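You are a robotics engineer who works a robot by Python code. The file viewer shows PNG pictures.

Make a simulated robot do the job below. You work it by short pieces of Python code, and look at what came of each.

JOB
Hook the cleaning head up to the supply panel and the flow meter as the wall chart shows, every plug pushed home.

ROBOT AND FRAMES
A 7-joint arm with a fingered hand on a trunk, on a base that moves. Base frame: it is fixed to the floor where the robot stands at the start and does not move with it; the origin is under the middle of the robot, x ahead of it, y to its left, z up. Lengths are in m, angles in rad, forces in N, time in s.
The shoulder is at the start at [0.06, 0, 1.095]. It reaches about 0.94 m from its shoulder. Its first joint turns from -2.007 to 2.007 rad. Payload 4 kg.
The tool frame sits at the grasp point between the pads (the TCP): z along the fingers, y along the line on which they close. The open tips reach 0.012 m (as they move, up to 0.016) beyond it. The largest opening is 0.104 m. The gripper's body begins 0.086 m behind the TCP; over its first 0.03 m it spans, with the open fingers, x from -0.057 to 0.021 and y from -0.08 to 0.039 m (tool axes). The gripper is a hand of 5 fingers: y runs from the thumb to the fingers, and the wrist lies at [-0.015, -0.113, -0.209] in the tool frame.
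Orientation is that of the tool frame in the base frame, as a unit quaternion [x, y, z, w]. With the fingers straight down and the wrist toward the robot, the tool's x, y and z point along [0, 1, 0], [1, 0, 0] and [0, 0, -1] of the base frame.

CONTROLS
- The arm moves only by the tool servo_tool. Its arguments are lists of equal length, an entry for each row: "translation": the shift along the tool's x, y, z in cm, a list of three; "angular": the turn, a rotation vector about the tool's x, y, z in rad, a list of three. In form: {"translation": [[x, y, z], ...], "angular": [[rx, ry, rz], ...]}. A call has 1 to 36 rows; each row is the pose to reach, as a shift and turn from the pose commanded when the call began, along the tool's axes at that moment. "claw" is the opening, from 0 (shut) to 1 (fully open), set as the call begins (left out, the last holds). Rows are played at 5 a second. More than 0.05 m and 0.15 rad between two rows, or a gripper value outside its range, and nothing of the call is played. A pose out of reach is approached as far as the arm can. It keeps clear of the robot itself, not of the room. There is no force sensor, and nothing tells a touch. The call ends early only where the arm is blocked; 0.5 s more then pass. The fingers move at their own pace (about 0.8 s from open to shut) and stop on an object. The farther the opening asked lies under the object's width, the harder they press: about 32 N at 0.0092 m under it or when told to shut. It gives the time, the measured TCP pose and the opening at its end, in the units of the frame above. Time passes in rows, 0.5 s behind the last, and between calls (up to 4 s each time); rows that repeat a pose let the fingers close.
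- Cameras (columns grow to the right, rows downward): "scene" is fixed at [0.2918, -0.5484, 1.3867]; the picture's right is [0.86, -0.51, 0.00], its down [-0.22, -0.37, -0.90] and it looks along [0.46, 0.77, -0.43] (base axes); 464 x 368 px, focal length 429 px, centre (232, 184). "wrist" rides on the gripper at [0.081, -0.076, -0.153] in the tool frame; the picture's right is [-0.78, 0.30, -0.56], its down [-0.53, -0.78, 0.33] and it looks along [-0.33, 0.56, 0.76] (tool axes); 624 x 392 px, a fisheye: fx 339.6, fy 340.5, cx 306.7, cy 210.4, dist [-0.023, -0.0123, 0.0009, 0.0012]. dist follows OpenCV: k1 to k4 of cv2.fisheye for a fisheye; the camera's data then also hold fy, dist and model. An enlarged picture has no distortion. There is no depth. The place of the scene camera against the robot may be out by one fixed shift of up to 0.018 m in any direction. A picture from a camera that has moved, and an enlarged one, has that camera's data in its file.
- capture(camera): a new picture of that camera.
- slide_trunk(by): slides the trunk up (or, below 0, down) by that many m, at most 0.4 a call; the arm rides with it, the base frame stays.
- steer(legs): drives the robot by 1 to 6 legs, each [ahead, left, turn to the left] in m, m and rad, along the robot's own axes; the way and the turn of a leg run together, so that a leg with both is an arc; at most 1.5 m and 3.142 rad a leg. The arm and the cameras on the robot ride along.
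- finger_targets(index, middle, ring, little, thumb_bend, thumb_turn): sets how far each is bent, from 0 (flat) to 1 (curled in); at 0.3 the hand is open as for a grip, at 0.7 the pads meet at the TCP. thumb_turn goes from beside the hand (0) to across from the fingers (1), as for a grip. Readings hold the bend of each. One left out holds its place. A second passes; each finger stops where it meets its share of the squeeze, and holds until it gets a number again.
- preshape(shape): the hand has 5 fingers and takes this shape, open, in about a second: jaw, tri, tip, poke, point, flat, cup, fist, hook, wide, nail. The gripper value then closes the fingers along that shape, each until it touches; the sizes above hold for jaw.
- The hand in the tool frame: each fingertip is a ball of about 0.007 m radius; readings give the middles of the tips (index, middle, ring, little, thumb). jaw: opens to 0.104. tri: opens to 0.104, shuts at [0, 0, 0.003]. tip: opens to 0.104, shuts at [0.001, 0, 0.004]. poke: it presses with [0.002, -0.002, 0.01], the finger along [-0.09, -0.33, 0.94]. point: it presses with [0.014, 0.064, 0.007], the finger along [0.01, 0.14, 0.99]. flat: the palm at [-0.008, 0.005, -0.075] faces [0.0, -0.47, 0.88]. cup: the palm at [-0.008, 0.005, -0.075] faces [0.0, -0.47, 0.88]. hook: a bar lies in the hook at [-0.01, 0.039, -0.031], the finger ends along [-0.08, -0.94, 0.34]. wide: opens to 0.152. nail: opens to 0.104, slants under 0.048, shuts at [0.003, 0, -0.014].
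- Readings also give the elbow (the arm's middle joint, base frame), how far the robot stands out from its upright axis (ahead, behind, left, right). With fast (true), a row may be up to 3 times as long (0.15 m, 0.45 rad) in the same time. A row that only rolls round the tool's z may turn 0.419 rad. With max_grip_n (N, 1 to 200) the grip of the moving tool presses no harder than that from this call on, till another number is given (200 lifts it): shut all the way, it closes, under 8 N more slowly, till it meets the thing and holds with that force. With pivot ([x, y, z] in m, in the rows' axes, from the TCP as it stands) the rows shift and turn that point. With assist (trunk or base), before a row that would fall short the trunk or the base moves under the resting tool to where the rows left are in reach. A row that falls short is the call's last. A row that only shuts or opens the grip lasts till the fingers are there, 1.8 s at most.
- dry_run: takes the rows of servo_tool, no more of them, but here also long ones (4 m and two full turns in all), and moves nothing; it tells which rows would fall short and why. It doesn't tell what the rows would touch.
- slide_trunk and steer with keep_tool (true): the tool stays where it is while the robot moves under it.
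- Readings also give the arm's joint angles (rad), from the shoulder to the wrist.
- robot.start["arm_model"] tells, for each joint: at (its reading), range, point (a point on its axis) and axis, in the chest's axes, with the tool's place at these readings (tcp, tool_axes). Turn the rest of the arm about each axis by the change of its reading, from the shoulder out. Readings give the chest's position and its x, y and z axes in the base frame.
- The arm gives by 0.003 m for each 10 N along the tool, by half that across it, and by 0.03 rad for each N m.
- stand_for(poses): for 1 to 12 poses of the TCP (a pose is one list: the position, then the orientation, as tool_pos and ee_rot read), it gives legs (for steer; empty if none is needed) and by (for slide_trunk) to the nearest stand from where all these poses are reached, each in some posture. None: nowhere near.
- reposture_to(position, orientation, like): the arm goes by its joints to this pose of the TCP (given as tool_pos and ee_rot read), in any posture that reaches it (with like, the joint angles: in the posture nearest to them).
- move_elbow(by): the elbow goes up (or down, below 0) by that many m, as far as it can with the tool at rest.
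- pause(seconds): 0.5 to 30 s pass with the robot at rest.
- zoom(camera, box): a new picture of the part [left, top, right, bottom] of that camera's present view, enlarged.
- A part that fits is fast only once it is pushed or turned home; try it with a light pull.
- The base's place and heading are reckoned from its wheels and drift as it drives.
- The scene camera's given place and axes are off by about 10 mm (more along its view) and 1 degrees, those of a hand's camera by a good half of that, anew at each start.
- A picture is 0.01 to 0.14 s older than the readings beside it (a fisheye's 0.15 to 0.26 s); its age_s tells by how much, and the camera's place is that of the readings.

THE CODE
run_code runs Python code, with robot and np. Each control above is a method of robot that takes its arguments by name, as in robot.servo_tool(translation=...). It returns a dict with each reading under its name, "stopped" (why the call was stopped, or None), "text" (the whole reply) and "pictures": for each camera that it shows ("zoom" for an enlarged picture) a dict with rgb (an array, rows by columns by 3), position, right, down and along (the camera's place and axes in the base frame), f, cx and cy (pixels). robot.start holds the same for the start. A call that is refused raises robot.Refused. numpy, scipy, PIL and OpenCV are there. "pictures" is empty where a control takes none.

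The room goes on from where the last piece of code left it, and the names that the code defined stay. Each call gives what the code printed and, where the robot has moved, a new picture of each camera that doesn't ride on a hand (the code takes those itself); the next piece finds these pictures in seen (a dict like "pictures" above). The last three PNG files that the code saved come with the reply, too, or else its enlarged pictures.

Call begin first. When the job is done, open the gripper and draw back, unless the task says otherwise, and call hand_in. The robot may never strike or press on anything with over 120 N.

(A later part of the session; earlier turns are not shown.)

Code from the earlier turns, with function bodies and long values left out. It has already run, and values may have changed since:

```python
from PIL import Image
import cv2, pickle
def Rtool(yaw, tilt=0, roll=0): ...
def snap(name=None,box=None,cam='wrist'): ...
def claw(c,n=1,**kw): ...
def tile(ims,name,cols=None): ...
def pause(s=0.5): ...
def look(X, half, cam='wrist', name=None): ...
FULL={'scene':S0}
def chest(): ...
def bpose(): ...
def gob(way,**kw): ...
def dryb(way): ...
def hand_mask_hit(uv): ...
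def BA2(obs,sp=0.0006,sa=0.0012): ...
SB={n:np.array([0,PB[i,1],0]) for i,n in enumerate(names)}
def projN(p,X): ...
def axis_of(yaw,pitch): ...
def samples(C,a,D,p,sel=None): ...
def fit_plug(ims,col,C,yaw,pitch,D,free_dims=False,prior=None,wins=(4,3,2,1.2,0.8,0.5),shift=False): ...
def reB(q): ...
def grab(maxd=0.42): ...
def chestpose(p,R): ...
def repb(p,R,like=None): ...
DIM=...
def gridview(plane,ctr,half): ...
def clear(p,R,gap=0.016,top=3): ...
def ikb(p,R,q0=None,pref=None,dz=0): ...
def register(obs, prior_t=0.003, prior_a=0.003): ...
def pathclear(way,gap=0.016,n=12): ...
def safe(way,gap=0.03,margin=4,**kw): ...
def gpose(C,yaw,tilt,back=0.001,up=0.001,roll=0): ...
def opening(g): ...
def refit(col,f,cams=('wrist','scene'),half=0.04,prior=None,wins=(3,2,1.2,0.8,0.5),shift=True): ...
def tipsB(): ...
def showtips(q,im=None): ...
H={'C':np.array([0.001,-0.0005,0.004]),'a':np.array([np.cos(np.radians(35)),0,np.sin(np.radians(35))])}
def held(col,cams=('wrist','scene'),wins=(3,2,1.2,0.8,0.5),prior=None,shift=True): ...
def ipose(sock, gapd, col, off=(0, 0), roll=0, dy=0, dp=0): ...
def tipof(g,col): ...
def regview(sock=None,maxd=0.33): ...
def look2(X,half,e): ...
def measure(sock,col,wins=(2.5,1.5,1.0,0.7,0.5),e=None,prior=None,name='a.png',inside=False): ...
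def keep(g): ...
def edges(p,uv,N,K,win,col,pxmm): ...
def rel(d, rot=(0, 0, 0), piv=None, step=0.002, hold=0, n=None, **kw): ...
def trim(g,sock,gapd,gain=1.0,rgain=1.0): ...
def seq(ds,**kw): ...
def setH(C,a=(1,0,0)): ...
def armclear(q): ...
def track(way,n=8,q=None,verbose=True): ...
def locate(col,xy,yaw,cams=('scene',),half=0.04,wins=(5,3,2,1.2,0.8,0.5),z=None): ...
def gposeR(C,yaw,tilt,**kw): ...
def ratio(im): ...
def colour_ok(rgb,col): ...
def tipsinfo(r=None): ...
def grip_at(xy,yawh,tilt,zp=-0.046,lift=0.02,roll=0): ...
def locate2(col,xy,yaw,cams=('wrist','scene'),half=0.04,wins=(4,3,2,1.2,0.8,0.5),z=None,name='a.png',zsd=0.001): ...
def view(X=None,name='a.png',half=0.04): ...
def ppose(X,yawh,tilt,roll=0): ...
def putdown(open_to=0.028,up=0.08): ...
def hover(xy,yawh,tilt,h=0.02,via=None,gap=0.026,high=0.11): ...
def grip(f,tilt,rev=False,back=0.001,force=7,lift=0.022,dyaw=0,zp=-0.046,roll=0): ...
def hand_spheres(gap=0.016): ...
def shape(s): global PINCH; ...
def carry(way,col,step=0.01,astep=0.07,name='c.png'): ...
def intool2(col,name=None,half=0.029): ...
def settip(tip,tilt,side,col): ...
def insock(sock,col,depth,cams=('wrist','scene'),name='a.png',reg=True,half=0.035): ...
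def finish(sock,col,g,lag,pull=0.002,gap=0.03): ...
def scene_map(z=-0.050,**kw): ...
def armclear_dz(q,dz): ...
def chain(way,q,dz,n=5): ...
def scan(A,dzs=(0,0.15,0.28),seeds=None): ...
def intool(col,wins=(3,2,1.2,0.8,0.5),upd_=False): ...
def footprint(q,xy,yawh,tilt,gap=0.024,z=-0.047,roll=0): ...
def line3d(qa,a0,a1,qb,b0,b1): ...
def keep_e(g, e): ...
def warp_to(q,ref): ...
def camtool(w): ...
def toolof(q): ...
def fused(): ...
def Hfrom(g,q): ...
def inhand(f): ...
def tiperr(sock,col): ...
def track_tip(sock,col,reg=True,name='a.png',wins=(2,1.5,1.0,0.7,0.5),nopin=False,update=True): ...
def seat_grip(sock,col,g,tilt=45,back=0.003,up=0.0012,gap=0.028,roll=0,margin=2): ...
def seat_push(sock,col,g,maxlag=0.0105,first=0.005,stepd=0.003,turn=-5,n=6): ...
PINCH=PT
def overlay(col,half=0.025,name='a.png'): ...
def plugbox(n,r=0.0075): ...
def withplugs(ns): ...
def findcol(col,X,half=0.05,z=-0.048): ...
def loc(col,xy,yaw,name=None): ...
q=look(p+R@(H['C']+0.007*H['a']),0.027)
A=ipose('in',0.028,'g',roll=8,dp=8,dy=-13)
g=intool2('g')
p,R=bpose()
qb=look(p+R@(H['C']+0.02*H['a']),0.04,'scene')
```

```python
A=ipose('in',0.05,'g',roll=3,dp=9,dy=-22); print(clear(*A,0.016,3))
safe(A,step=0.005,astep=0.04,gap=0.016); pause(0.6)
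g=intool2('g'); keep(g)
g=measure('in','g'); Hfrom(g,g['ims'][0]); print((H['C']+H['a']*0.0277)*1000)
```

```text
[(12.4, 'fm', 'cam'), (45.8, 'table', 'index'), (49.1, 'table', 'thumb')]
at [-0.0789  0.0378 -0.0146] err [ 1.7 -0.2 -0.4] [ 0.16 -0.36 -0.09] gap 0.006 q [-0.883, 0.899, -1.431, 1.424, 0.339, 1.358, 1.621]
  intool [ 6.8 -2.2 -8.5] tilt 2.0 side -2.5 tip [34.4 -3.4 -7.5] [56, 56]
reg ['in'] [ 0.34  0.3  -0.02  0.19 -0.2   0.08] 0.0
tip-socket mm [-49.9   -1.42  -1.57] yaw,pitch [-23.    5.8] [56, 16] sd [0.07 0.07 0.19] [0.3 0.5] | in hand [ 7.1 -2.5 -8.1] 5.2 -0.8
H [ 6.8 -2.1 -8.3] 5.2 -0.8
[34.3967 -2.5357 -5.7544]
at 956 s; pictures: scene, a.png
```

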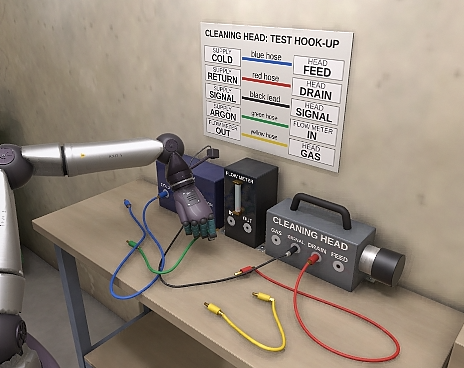

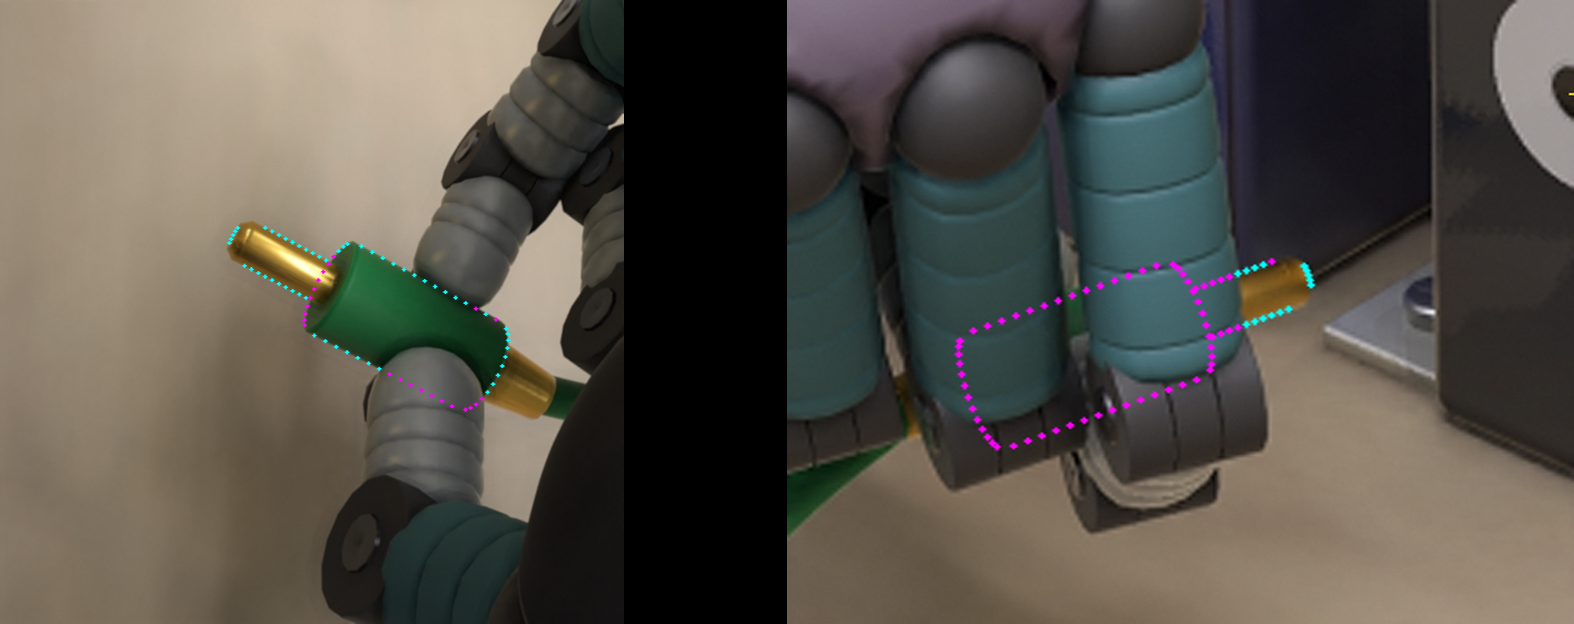

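```python
for gd in (0.004,-0.003,-0.008): print(clear(*ipose('in',gd,'g',roll=12,dp=5,dy=-7),0.016,3))
safe([ipose('in',0.03,'g',roll=12,dp=5,dy=-7),ipose('in',0.007,'g',roll=12,dp=5,dy=-7)],step=0.005,astep=0.04,gap=0.016); pause(0.6)
g=intool2('g')
t2=track_tip('in','g',reg=False); t=tiperr('in','g')
```

```text
[(11.2, 'fm', 'cam'), (17.7, 'tube', 'index'), (20.0, 'tube', 'thumb')]
[(10.7, 'tube', 'index'), (11.2, 'fm', 'cam'), (15.3, 'tube', 'thumb')]
[(5.7, 'tube', 'index'), (11.2, 'fm', 'cam'), (12.6, 'tube', 'thumb')]
at [-0.042   0.0309 -0.0115] err [-2.4 -0.   0.5] [-0.09  0.35 -0.07] gap 0.0064 q [-0.744, 0.798, -1.29, 1.372, 0.389, 1.234, 1.346]
  intool [ 7.  -2.6 -8.8] tilt 2.9 side 3.0 tip [34.6 -1.1 -7.3] [25, 27]
tip-socket [-9.4 -2.2 -0.7] shift in hand [-0.2  1.8  0. ] yaw,pitch [-10.8   3.9] [25] gap 0.0064 tips [  3.2   9.3 -13.5   3.8 -14.3 -15.4]
  tip by readings [-9.5 -2.  -0.4] yaw,pitch [-10.8   3.9]
at 960 s; pictures: scene, a.png
```

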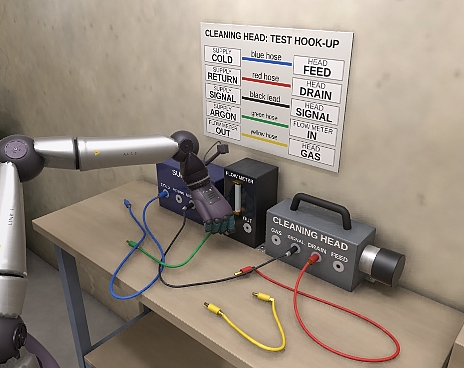

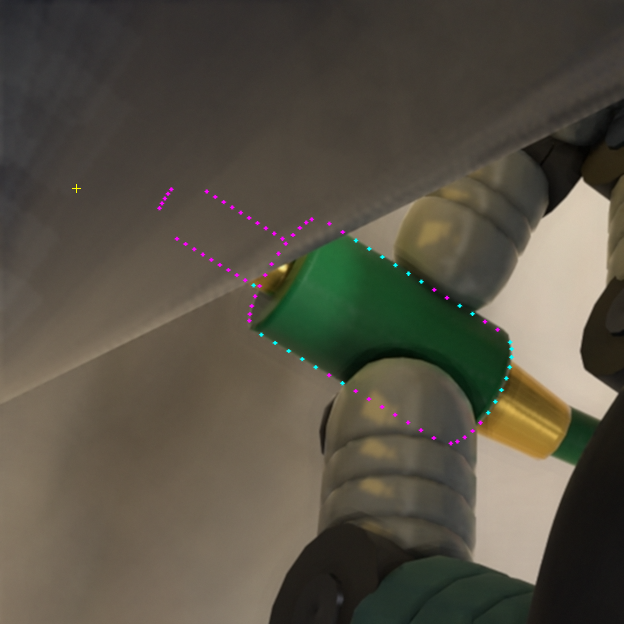

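```python
p,R=bpose(); T=p+R@(H['C']+H['a']*0.0277)
rel([-0.015,0.003,0.0],[0,0,np.radians(5)],T,step=0.003); pause(0.6)
g=intool2('g')
t2=track_tip('in','g',reg=False); t=tiperr('in','g')
p,R=fused(); print(clear(p-t+[0.008,0,0],R,0.016,3))
```

```text
moved [-15.4  -1.9  -1.8] asked [-15.4   0.2  -0. ] rot [ 0.3 -0.3  4.8] gap 0.0064 [  3.2   9.3 -13.5   3.8 -14.3 -15.4]
  intool [ 6.6 -2.1 -8.1] tilt 2.9 side 1.5 tip [34.3 -1.3 -6.8] [54, 53]
tip-socket [-25.8  -0.5   0.9] shift in hand [-0.  -0.1 -0. ] yaw,pitch [-5.5  4.2] [54] gap 0.0064 tips [  3.2   9.3 -13.5   3.8 -14.3 -15.4]
  tip by readings [-25.6  -0.5   0.1] yaw,pitch [-5.5  4.2]
[(2.0, 'tube', 'index'), (11.2, 'tube', 'thumb'), (13.5, 'fm', 'cam')]
at 962 s; pictures: scene, a.png
```

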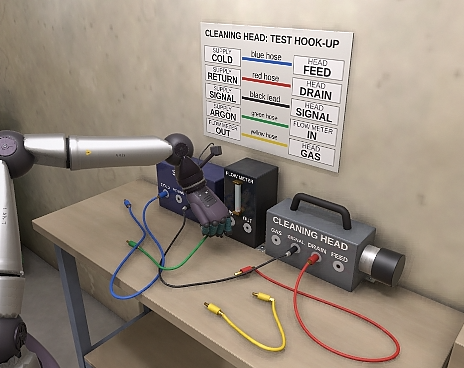

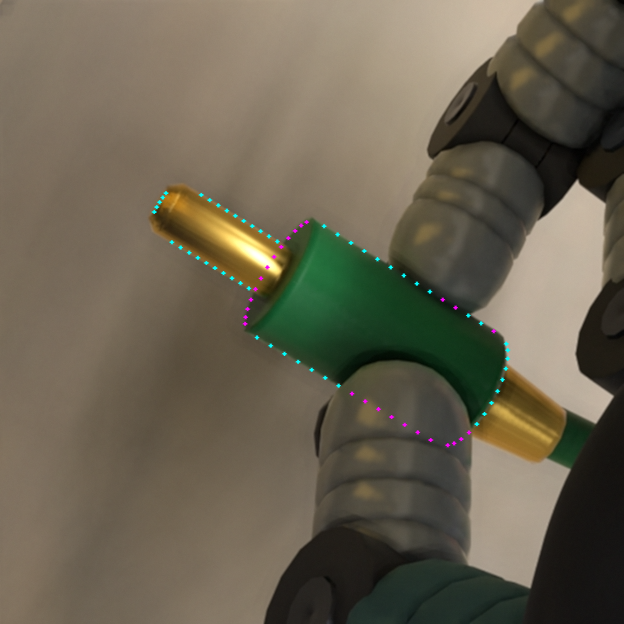

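```python
rel([0.021,0.0005,-0.0003],step=0.003); pause(0.6); t=tiperr('in','g')
for i in range(3):
    if np.hypot(t[1],t[2])<0.0006: break
    rel([(-0.003-t[0])*0.5,-t[1]*0.8,-t[2]*0.8],n=2); pause(0.6); t=tiperr('in','g')
t2=track_tip('in','g',reg=False,update=False)
```

```text
moved [19.4  1.5 -0.4] asked [21.   0.5 -0.3] rot [0.  0.1 0. ] gap 0.0065 [  4.2   9.3 -13.3   2.2 -13.8 -14.6]
  tip by readings [-5.7 -0.2 -1.3] yaw,pitch [-5.5  4.2]
moved [2.  0.3 1. ] asked [1.4 0.1 1. ] rot [0.  0.1 0. ] gap 0.0065 [  4.2   9.3 -13.3   2.2 -13.8 -14.6]
  tip by readings [-3.2 -0.5 -1.2] yaw,pitch [-5.6  4.2]
moved [-0.3 -0.1  0.9] asked [0.1 0.4 0.9] rot [0. 0. 0.] gap 0.0065 [  4.2   9.3 -13.3   2.2 -13.8 -14.6]
  tip by readings [-3.1  0.9  0.5] yaw,pitch [-5.6  4.2]
moved [0. 0. 0.] asked [ 0.  -0.7 -0.4] rot [0. 0. 0.] gap 0.0065 [  4.2   9.3 -13.3   2.2 -13.8 -14.6]
  tip by readings [-3.1  0.8  0.5] yaw,pitch [-5.6  4.2]
tip-socket [-3.   1.1  0.5] shift in hand [-0.2 -0.4  0. ] yaw,pitch [-5.9  4.1] [25] gap 0.0065 tips [  4.2   9.3 -13.3   2.2 -13.8 -14.6]
at 968 s; pictures: scene, a.png
```

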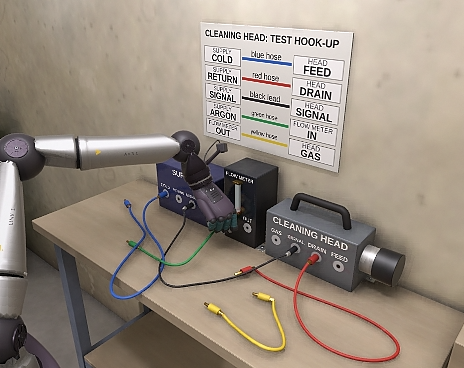

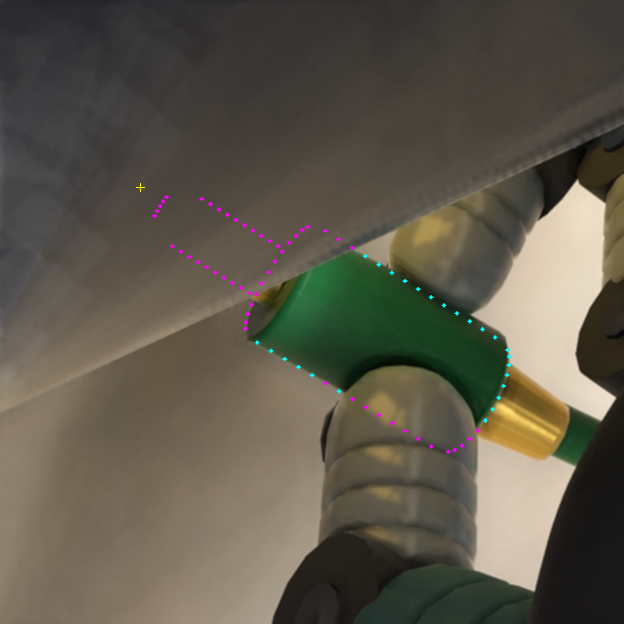

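```python
rel([0.0065,0,0],step=0.001); pause(0.6); t=tiperr('in','g')
t2=track_tip('in','g',reg=False,update=False,nopin=True)
```

```text
moved [ 7.4 -2.   0. ] asked [6.5 0.  0. ] rot [ 0.1 -0.  -0.1] gap 0.0063 [  4.2   9.3 -13.3   2.2 -13.8 -14.6]
  tip by readings [5.5 0.4 1.6] yaw,pitch [-5.5  4.2]
tip-socket [ 5.  -0.   1.5] shift in hand [-0.9  0.1  0. ] yaw,pitch [-6.  4.] [8] gap 0.0056 tips [  4.2   9.3 -13.3   2.2 -13.8 -14.6]
at 971 s; pictures: scene, a.png
```

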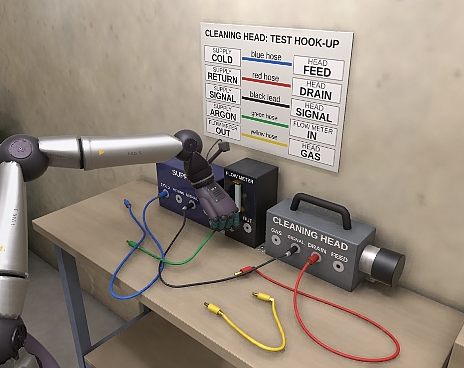

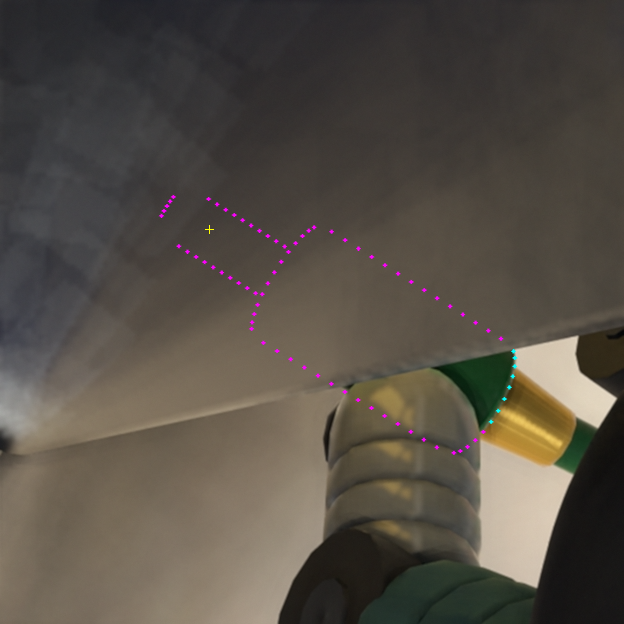

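```python
rel([0.0015,-0.002,0],step=0.001); rel([0.002,0,0],step=0.001); pause(0.6); t=tiperr('in','g')
p,R=fused(); print(clear(p,R,0.016,3), (p+R@H['C']-SB['in'])*1000)
q=overlay('g',half=0.035,name=None); qb=look(SB['in']+[-0.02,0,0.01],0.05,'scene')
p,R=toolof(q); C=p+R@H['C']; uv,_,_,_=samples(C,R@H['a'],np.array(DIM['g']),q); im=q['rgb'].copy()
for u in uv: cv2.circle(im,(int(u[0]*8-4),int(u[1]*8-4)),10,(0,255,255),-1,cv2.LINE_AA,3)
tile([im,cv2.resize(qb['rgb'],(787,624),interpolation=cv2.INTER_CUBIC)],'a.png')
```

```text
moved [ 1.6 -2.6  0.6] asked [ 1.5 -2.   0. ] rot [-0.1 -0.1  0.1] gap 0.0057 [  2.4   9.1 -13.6   3.5 -14.3 -14.4]
moved [ 0.5 -0.2 -0.5] asked [2. 0. 0.] rot [ 0.1 -0.   0. ] gap 0.0053 [  3.8   9.4 -13.3   3.5 -14.3 -14.4]
  tip by readings [ 7.2 -1.5  2.4] yaw,pitch [-5.6  4.1]
[(2.9, 'tube', 'index'), (10.4, 'tube', 'thumb'), (14.8, 'fm', 'cam')] [-20.288    1.2266   0.4558]
tip px [206.4508 224.3114] px/mm 8.38505049929599
at 973 s; pictures: scene, a.png
```

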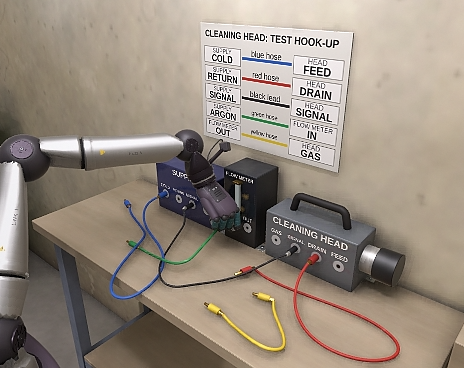

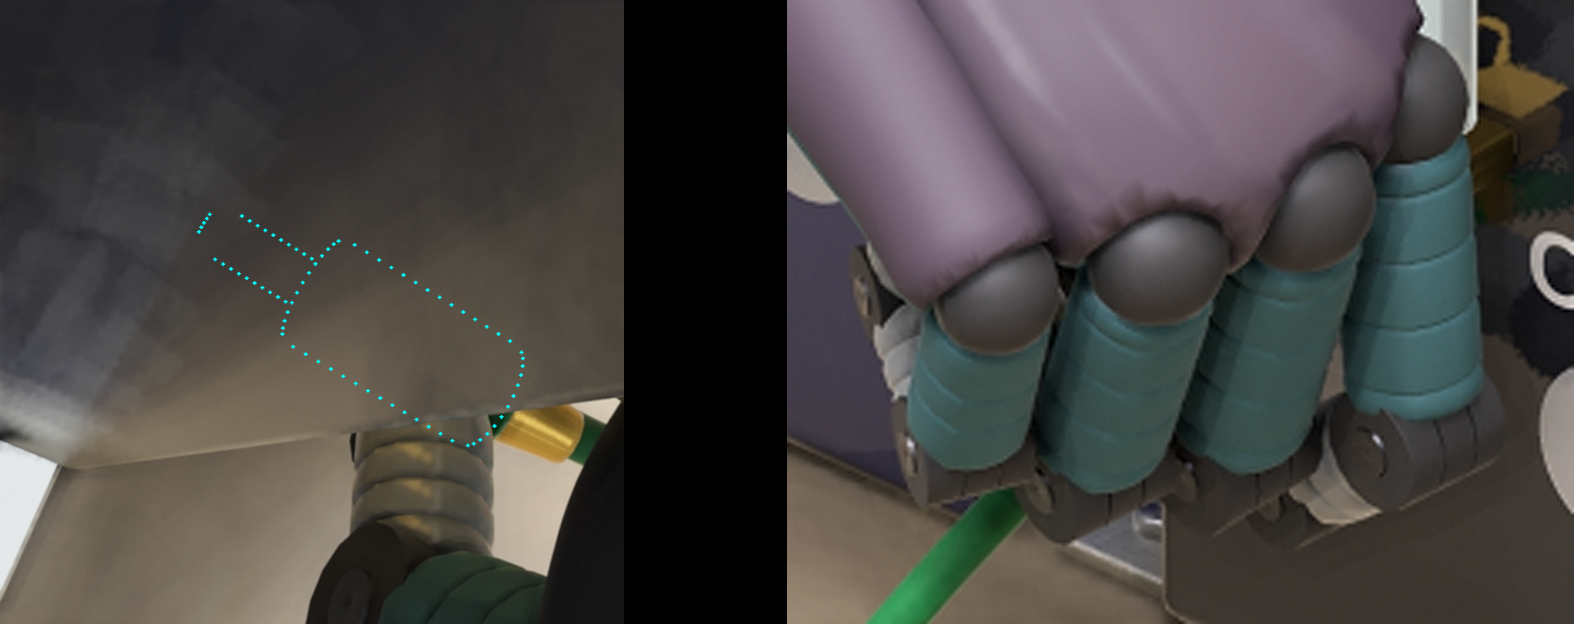

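```python
rel([0.0018,0,0],step=0.001); pause(0.5); t=tiperr('in','g')
rel([-0.001,0,0],n=1)
claw(opening(0.024),4,max_grip_n=200)
p,R=bpose(); print(pathclear([(p+[-0.012,0,0.008],R),(p+[-0.028,0,0.045],R)],0.024))
rel([-0.012,0,0.008],step=0.003); rel([-0.016,0,0.037],step=0.008); pause(0.5)
qb=look(SB['in']+[-0.02,0,0.0],0.05,'scene'); Image.fromarray(qb['rgb']).save('a.png')
```

```text
moved [ 1.3 -0.7  0. ] asked [1.8 0.  0. ] rot [0. 0. 0.] gap 0.0053 [  4.1   7.6 -13.    3.5 -14.3 -14.4]
  tip by readings [ 9.1 -2.   1.8] yaw,pitch [-5.5  4.3]
moved [ 0.   0.1 -0.2] asked [-1.  0.  0.] rot [0. 0. 0.] gap 0.0053 [  4.1   7.6 -13.    3.5 -14.3 -14.4]
(2.5, 'tube', 'index')
moved [-11.3   1.1   7.4] asked [-12.   0.   8.] rot [0. 0. 0.] gap 0.0238 [  1.9  18.9 -13.    2.  -20.7 -15.4]
moved [-16.2  -1.6  36. ] asked [-16.   0.  37.] rot [0. 0. 0.] gap 0.0238 [  1.9  18.9 -13.    2.  -20.7 -15.4]
at 981 s; pictures: scene, a.png
```

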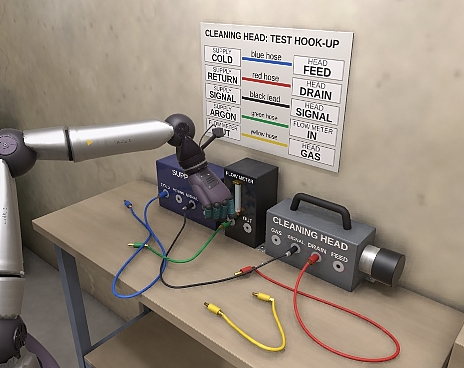

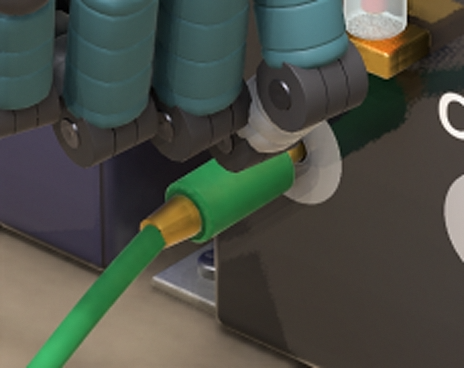

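```python
safe([(np.array([-0.08,0.04,0.06]),Rtool(-3,20,5)),(np.array([-0.12,0.07,0.10]),Rtool(0,35))],step=0.015,gap=0.026)
shape('tip'); claw(opening(0.028),4,max_grip_n=200)
g=insock('in','g',0.007)
for roll in (0,8):
  for d in (0,0.008):
    print(roll,d,clear(*ppose(g['C']+[-0.003+d,0,0.0012],-5 if d else 0,45,roll),0.028 if not d else 0.012,4))
```

```text
at [-0.119   0.0703  0.1003] err [1.  0.3 0.3] [ 0.04 -0.   -0.14] gap 0.0238 q [-1.527, 0.733, -1.904, 1.794, 0.216, 0.878, 1.503]
reg ['argon'] [ 0.65 -0.43  0.31 -0.43 -0.84 -0.28] 0.01
in depth 8.27 of 14.7 off [ 1.3 -1.4] yaw,pitch [-2.7  3.1] [46, 46]
0 0 [(10.8, 'tube', 'index'), (14.9, 'fm', 'index'), (16.8, 'fm', 'thumb'), (28.1, 'tube', 'mid')]
0 0.008 [(6.2, 'tube', 'index'), (7.6, 'fm', 'thumb'), (8.1, 'fm', 'index'), (22.1, 'tube', 'mid')]
8 0 [(13.6, 'tube', 'index'), (14.9, 'fm', 'index'), (16.8, 'fm', 'thumb'), (28.9, 'tube', 'mid')]
8 0.008 [(7.6, 'fm', 'thumb'), (8.1, 'fm', 'index'), (8.9, 'tube', 'index'), (22.9, 'tube', 'mid')]
at 987 s; pictures: scene, a.png
```

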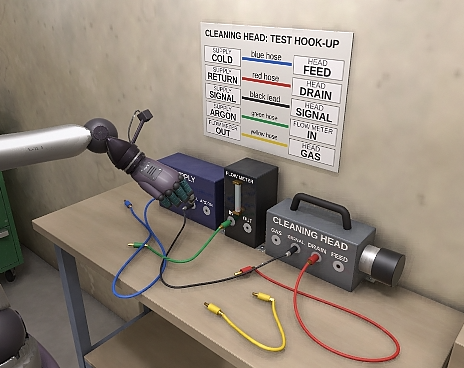

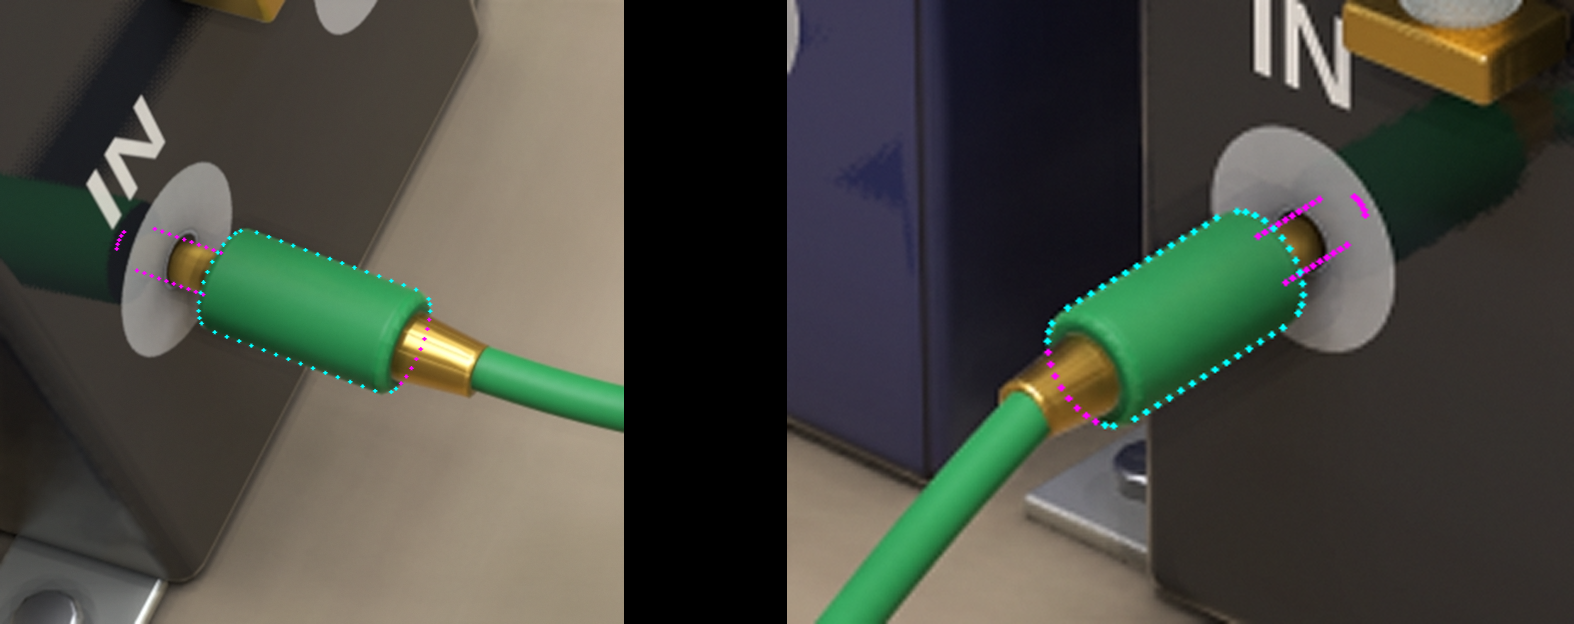

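```python
g['C'][1:]=SB['in'][1:]+(g['C']-SB['in'])[1:]*0.4
seat_grip('in','g',g,roll=4)
g,lag=seat_push('in','g',g)
```

```text
moved [ 5.5 -2.5 -9.5] asked [ 3.6 -0.6 -9.7] rot [0. 0. 0.] gap 0.0287 [  0.1  20.8   3.7  -0.6 -22.    3.1]
moved [-2.4  1.1  0. ] asked [-1.3  0.7 -0. ] rot [0. 0. 0.] gap 0.0287 [  0.1  20.8   3.7  -0.6 -22.    3.1]
pinch-plug [-3.4 -0.2  1.1] q [-1.1, 0.768, -1.463, 1.829, 0.415, 0.431, 1.557]
closed gap 0.0082 tips [  0.7   9.6   2.2   0.3 -11.4   1.8]
moved [ 1.3 -1.2  0.8] asked [5. 0. 0.] rot [-0.1  0.  -0.1] gap 0.0082 [  0.7   9.6   2.2  -0.5 -10.9   2.2]
moved [1.9 0.9 0.8] asked [-0.   0.4  0. ] rot [-0.2 -0.1 -5.1] gap 0.0078 [  0.7   9.6   2.2  -1.9 -10.9   2. ]
reg ['gas'] [ 0.11  0.18 -0.1   0.19 -0.02  0.17] 0.0
in depth 7.92 of 14.7 off [ 0.3 -0.3] yaw,pitch [-0.8  1.4] [31]
  lag 2.9
moved [ 0.5 -0.1 -0.1] asked [3. 0. 0.] rot [ 0.1  0.1 -0.1] gap 0.0077 [  0.7   9.6   2.2  -1.9 -10.9   2. ]
reg ['gas'] [ 0.42  0.56 -0.26  0.55 -0.14  0.58] 0.01
in depth 7.88 of 14.7 off [ 0.1 -0.2] yaw,pitch [-0.8  1.4] [31]
  lag 5.6
moved [-0.2 -0.2 -1.2] asked [3. 0. 0.] rot [0.1 0.1 0.1] gap 0.0078 [  0.7   9.6   2.2  -3.1 -10.9   1.8]
reg ['gas'] [-0.01  0.09 -0.11  0.14  0.06  0.04] 0.0
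in depth 7.96 of 14.7 off [ 0.1 -0.1] yaw,pitch [-0.5  1.3] [31]
  lag 7.8
moved [ 2.8 -0.2  2.2] asked [3. 0. 0.] rot [ 0.2 -0.1 -0.3] gap 0.0077 [ 0.7  9.6  2.2 -5.9 -9.7  0.6]
reg ['gas'] [ 0.14  0.35 -0.27  0.43  0.04  0.27] 0.0
in depth 8.22 of 14.7 off [-0.1 -0.1] yaw,pitch [0.4 1.3] [31]
  lag 7.9
moved [ 0.9 -0.5 -0.1] asked [3. 0. 0.] rot [-0.1  0.  -0.1] gap 0.0077 [ 0.7  9.6  2.2 -7.7 -9.8  0.6]
reg ['gas'] [ 0.24  0.28 -0.13  0.28 -0.1   0.31] 0.0
in depth 8.10 of 14.7 off [-0.1 -0. ] yaw,pitch [0.7 1. ] [27]
  lag 9.8
moved [3.7 0.3 0.6] asked [3. 0. 0.] rot [0.1 0.1 0. ] gap 0.0078 [  0.7   9.6   2.2  -9.8 -10.6   1.2]
reg ['gas'] [ 0.41 -0.04  0.33 -0.26 -0.43  0.27] 0.0
in depth 8.02 of 14.7 off [-0.4  0.1] yaw,pitch [1.1 0.9] [28]
  lag 9.8
at 1006 s; pictures: scene, a.png
```

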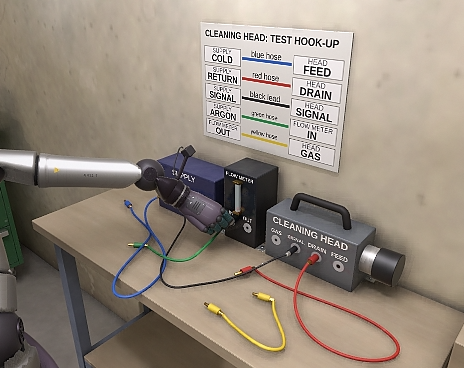

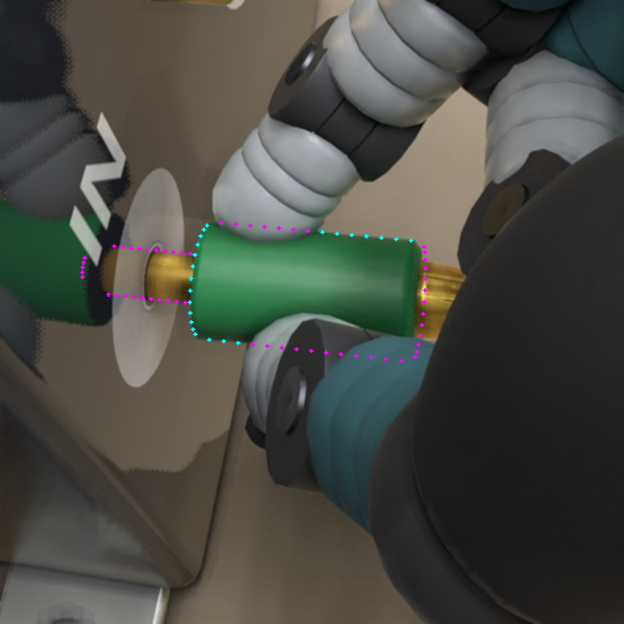

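```python
rel([-0.010,0,0],step=0.002); pause(0.5)
claw(opening(0.026),4); rel([-0.014,0,0.022],step=0.005); pause(0.5)
g=insock('in','g',0.008,half=0.028)
for tl in (45,55,62,70):
    print(tl,clear(*ppose(SB['in']+[-0.0385,0,0.0],0,tl,0),0.022,4),clear(*ppose(SB['in']+[-0.030,0,0.0],0,tl,0),0.008,4))
```

```text
moved [-4.   0.3  0.4] asked [-10.   0.   0.] rot [-0.3 -0.5  0.2] gap 0.0079 [ 0.5  8.6  2.7 -7.9 -9.8  1.1]
moved [-14.5   0.2  21.7] asked [-14.   0.  22.] rot [0. 0. 0.] gap 0.0267 [  0.   20.8   3.4  -1.2 -21.1   2.8]
reg ['gas'] [-0.44 -0.48  0.13 -0.44  0.25 -0.56] 0.01
in depth 8.52 of 14.7 off [ 0.1 -0.9] yaw,pitch [-1.2  2.6] [40, 15]
45 [(23.9, 'tube', 'index'), (31.1, 'fm', 'index'), (32.9, 'fm', 'thumb'), (41.0, 'tube', 'thumb')] [(16.9, 'tube', 'index'), (22.6, 'fm', 'index'), (24.4, 'fm', 'thumb'), (32.5, 'tube', 'thumb')]
55 [(25.0, 'tube', 'index'), (31.1, 'fm', 'index'), (32.9, 'fm', 'thumb'), (36.1, 'table', 'little')] [(19.0, 'tube', 'index'), (22.6, 'fm', 'index'), (24.4, 'fm', 'thumb'), (32.9, 'tube', 'thumb')]
62 [(25.2, 'tube', 'index'), (28.1, 'table', 'little'), (31.2, 'fm', 'index'), (32.8, 'fm', 'thumb')] [(20.0, 'tube', 'index'), (22.7, 'fm', 'index'), (24.3, 'fm', 'thumb'), (28.1, 'table', 'little')]
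70 [(19.4, 'table', 'little'), (25.2, 'tube', 'index'), (29.8, 'table', 'ring'), (31.3, 'fm', 'index')] [(19.4, 'table', 'little'), (20.7, 'tube', 'index'), (22.8, 'fm', 'index'), (24.2, 'fm', 'thumb')]
at 1012 s; pictures: scene, a.png
```

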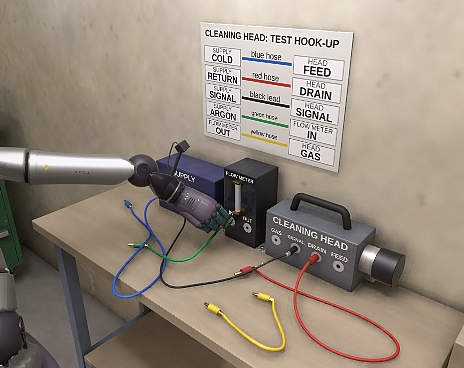

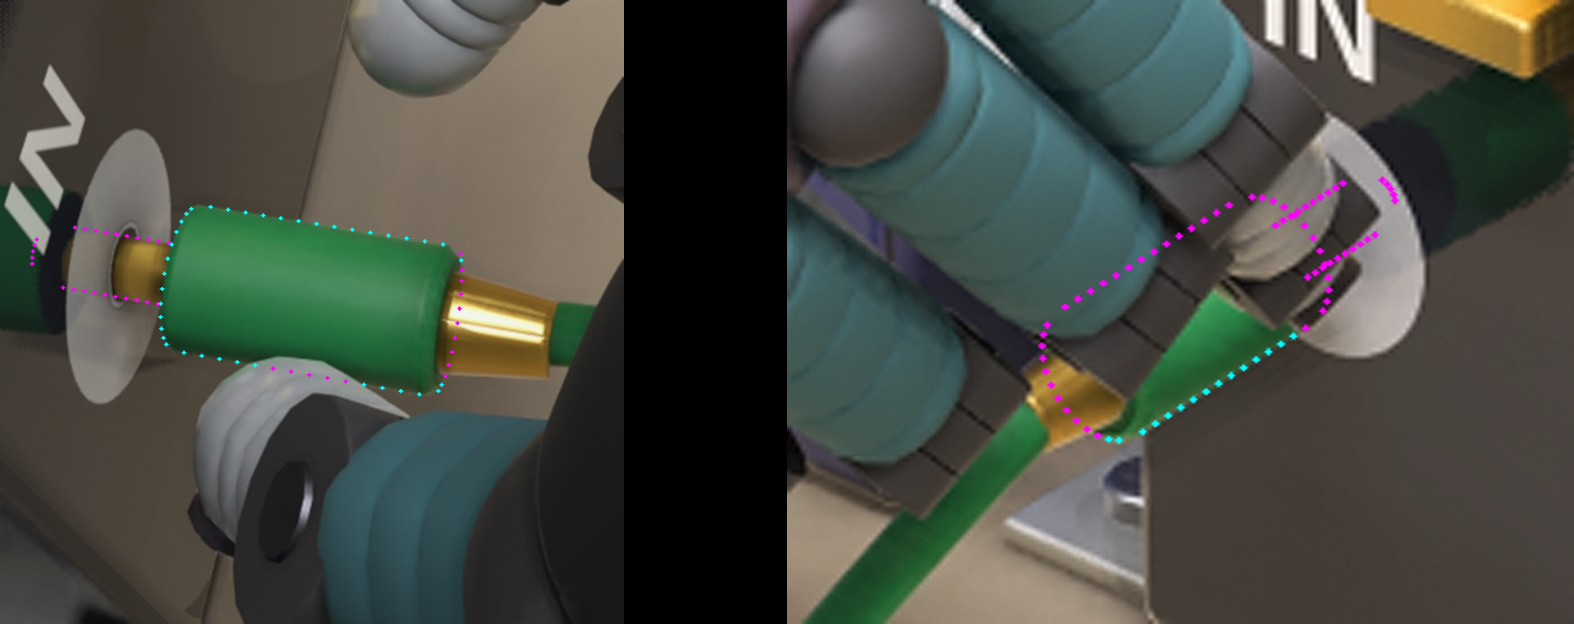

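```python
claw(opening(0.022),3)
X=SB['in']+[-0.0395,0.0,-0.0005]
p,R=ppose(X,-3,60,0)
way=[(p+[-0.008,0,0.025],R),(p+[-0.002,0,0.008],R)]
print(pathclear(way,0.022),dryb(way)); track(way+[(p,R)])
safe(way,step=0.008,astep=0.06,gap=0.022); pause(0.5)
for i in range(2):
    pp,RR=fused(); d=X-(pp+RR@PINCH)
    if i==0 or np.linalg.norm(d)>0.0011: rel(d*(1 if i==0 else 0.7),step=0.004); pause(0.5)
pp,RR=fused(); print((pp+RR@PINCH-SB['in'])*1000)
view(SB['in']+[-0.03,0,0],half=0.035)
```

```text
(5.0, 'tube', 'index') every row is in reach
[-1.28  0.91 -1.61  2.03  0.49  0.19  1.72] 0.0 (116, 'table', 'fore')
[-1.25  0.93 -1.56  2.03  0.51  0.15  1.74] 0.0 (99, 'table', 'fore')
[-1.23  0.94 -1.53  2.03  0.52  0.14  1.75] 0.0 (91, 'table', 'fore')
at [-0.0467  0.0272  0.0101] err [-1.8 -0.1  1.6] [ 0.37 -0.13 -0.05] gap 0.0219 q [-1.251, 0.922, -1.56, 2.028, 0.513, 0.152, 1.731]
moved [ 5.8  2.7 -7.9] asked [ 5.   1.1 -9.2] rot [-0.1  0.2 -0.1] gap 0.0219 [  0.2  17.4   3.8   0.  -19.1   2.8]
moved [ 0.3 -2.7 -1.7] asked [-0.8 -1.2  0.4] rot [0. 0. 0.] gap 0.0219 [  0.2  17.4   3.8   0.  -19.1   2.8]
[-38.3596  -0.7263  -1.4128]
at 1019 s; pictures: scene, a.png
```

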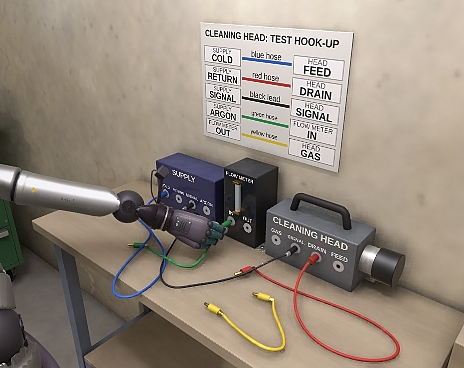

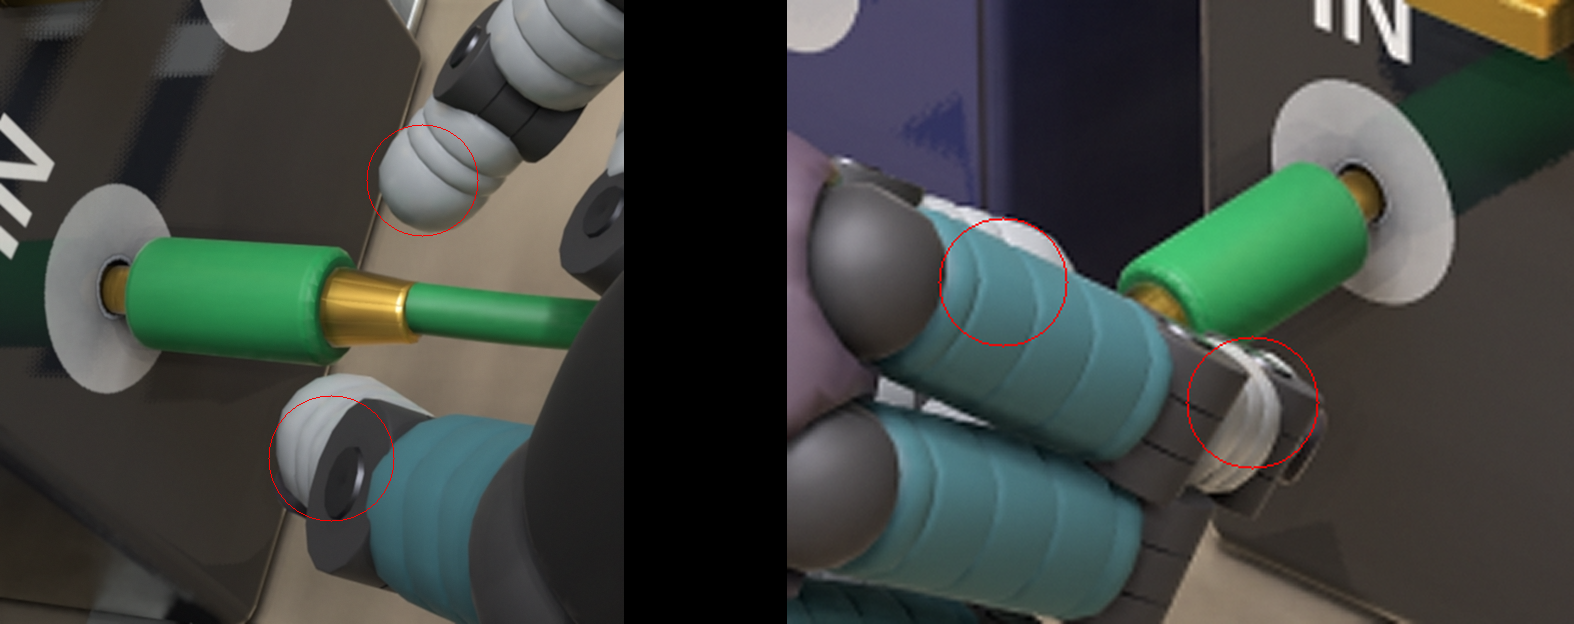

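```python
rel([-0.0015,0.0005,0.0012],n=2); claw(0,5,max_grip_n=200); pause(0.5); print(tipsinfo())
pp,RR=fused(); print((pp+RR@PINCH-SB['in'])*1000)
u0=pp[0]; cmd=0; dep=0.008
for i in range(4):
    d=0.004 if i==0 else 0.003; rel([d,0,0],step=0.001); cmd+=d; pause(0.5)
    g=insock('in','g',dep,cams=('wrist','scene'),reg=False); dep=g['tip'][0]; lag=cmd-(fused()[0][0]-u0); print('lag',lag*1000)
    if dep>0.0143: break
```

```text
moved [-2.9  1.   2.2] asked [-1.5  0.5  1.2] rot [0. 0. 0.] gap 0.0222 [  0.2  17.4   3.8   0.  -19.1   2.8]
gap 0.0034 tips [  6.3 -16.9  -7.1  -4.7   6.5  -3.9]
[-41.5562   3.6083   1.5381]
moved [ 1.9  3.1 -0.9] asked [4. 0. 0.] rot [ 0.2  0.1 -0.1] gap 0.0001 [  5.5 -20.8  -7.6  -5.9   8.9  -4.2]
in depth 7.06 of 14.7 off [-3.6 -0.8] yaw,pitch [7.7 3. ] [44, 46]
lag 1.6263425193120093
moved [ 1.3 -0.2  0.9] asked [3. 0. 0.] rot [ 0.1 -0.1 -0. ] gap 0.0031 [  7.5 -23.6 -11.3  -6.8   9.   -5.8]
in depth 8.62 of 14.7 off [-2.9 -1.2] yaw,pitch [7.5 2.7] [41, 45]
lag 2.5531487756596674
moved [2.  0.2 1.2] asked [3. 0. 0.] rot [-0.1  0.3 -0.2] gap 0.0036 [  7.5 -23.6 -11.3  -8.2   9.6  -6. ]
in depth 7.41 of 14.7 off [-3.5 -1. ] yaw,pitch [7.9 3.1] [41, 46]
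lag 5.041738331715747
moved [ 0.8 -2.1 -1.8] asked [3. 0. 0.] rot [-0.1  0.1 -0.6] gap 0.0045 [  7.5 -23.6 -11.3  -9.6  10.7  -6.9]
in depth 7.45 of 14.7 off [-3.3 -0.5] yaw,pitch [7.3 2. ] [40, 46]
lag 7.0498193720053175
at 1032 s; pictures: scene, a.png
```

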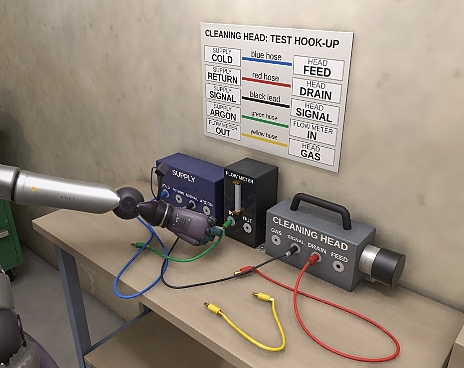

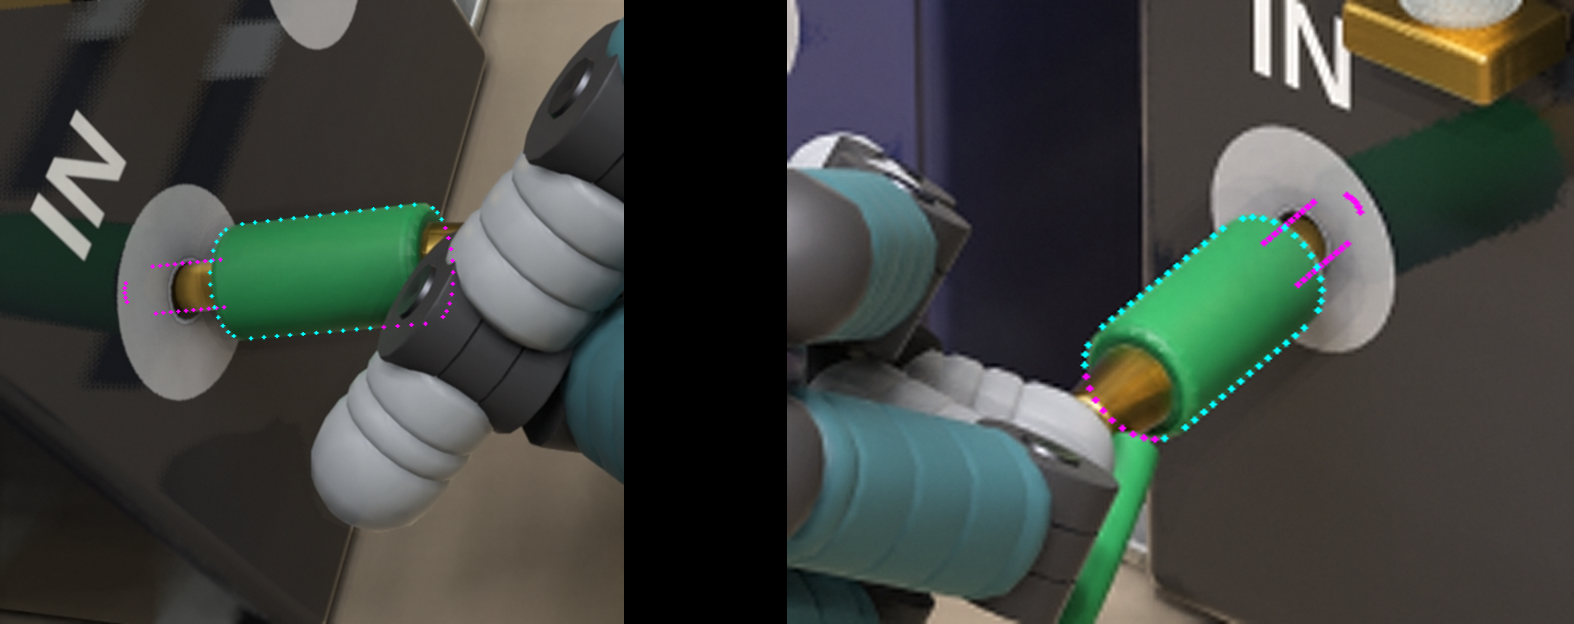

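```python
rel([-0.013,0,0.001],step=0.002); pause(0.5)
view(SB['in']+[-0.035,0,0],half=0.04,name='b.png')
claw(opening(0.022),5,max_grip_n=8); pause(0.5); print(tipsinfo())
view(SB['in']+[-0.035,0,0],half=0.04)
```

```text
moved [-3.6 -1.6 -0.4] asked [-13.   0.   1.] rot [ 0.  -0.2  0.8] gap 0.0 [  7.  -21.7  -8.8  -6.8   8.9  -4.9]
gap 0.0216 tips [ -0.6  19.2   3.8  -0.5 -19.    3.1]
at 1042 s; pictures: scene, b.png, a.png
```

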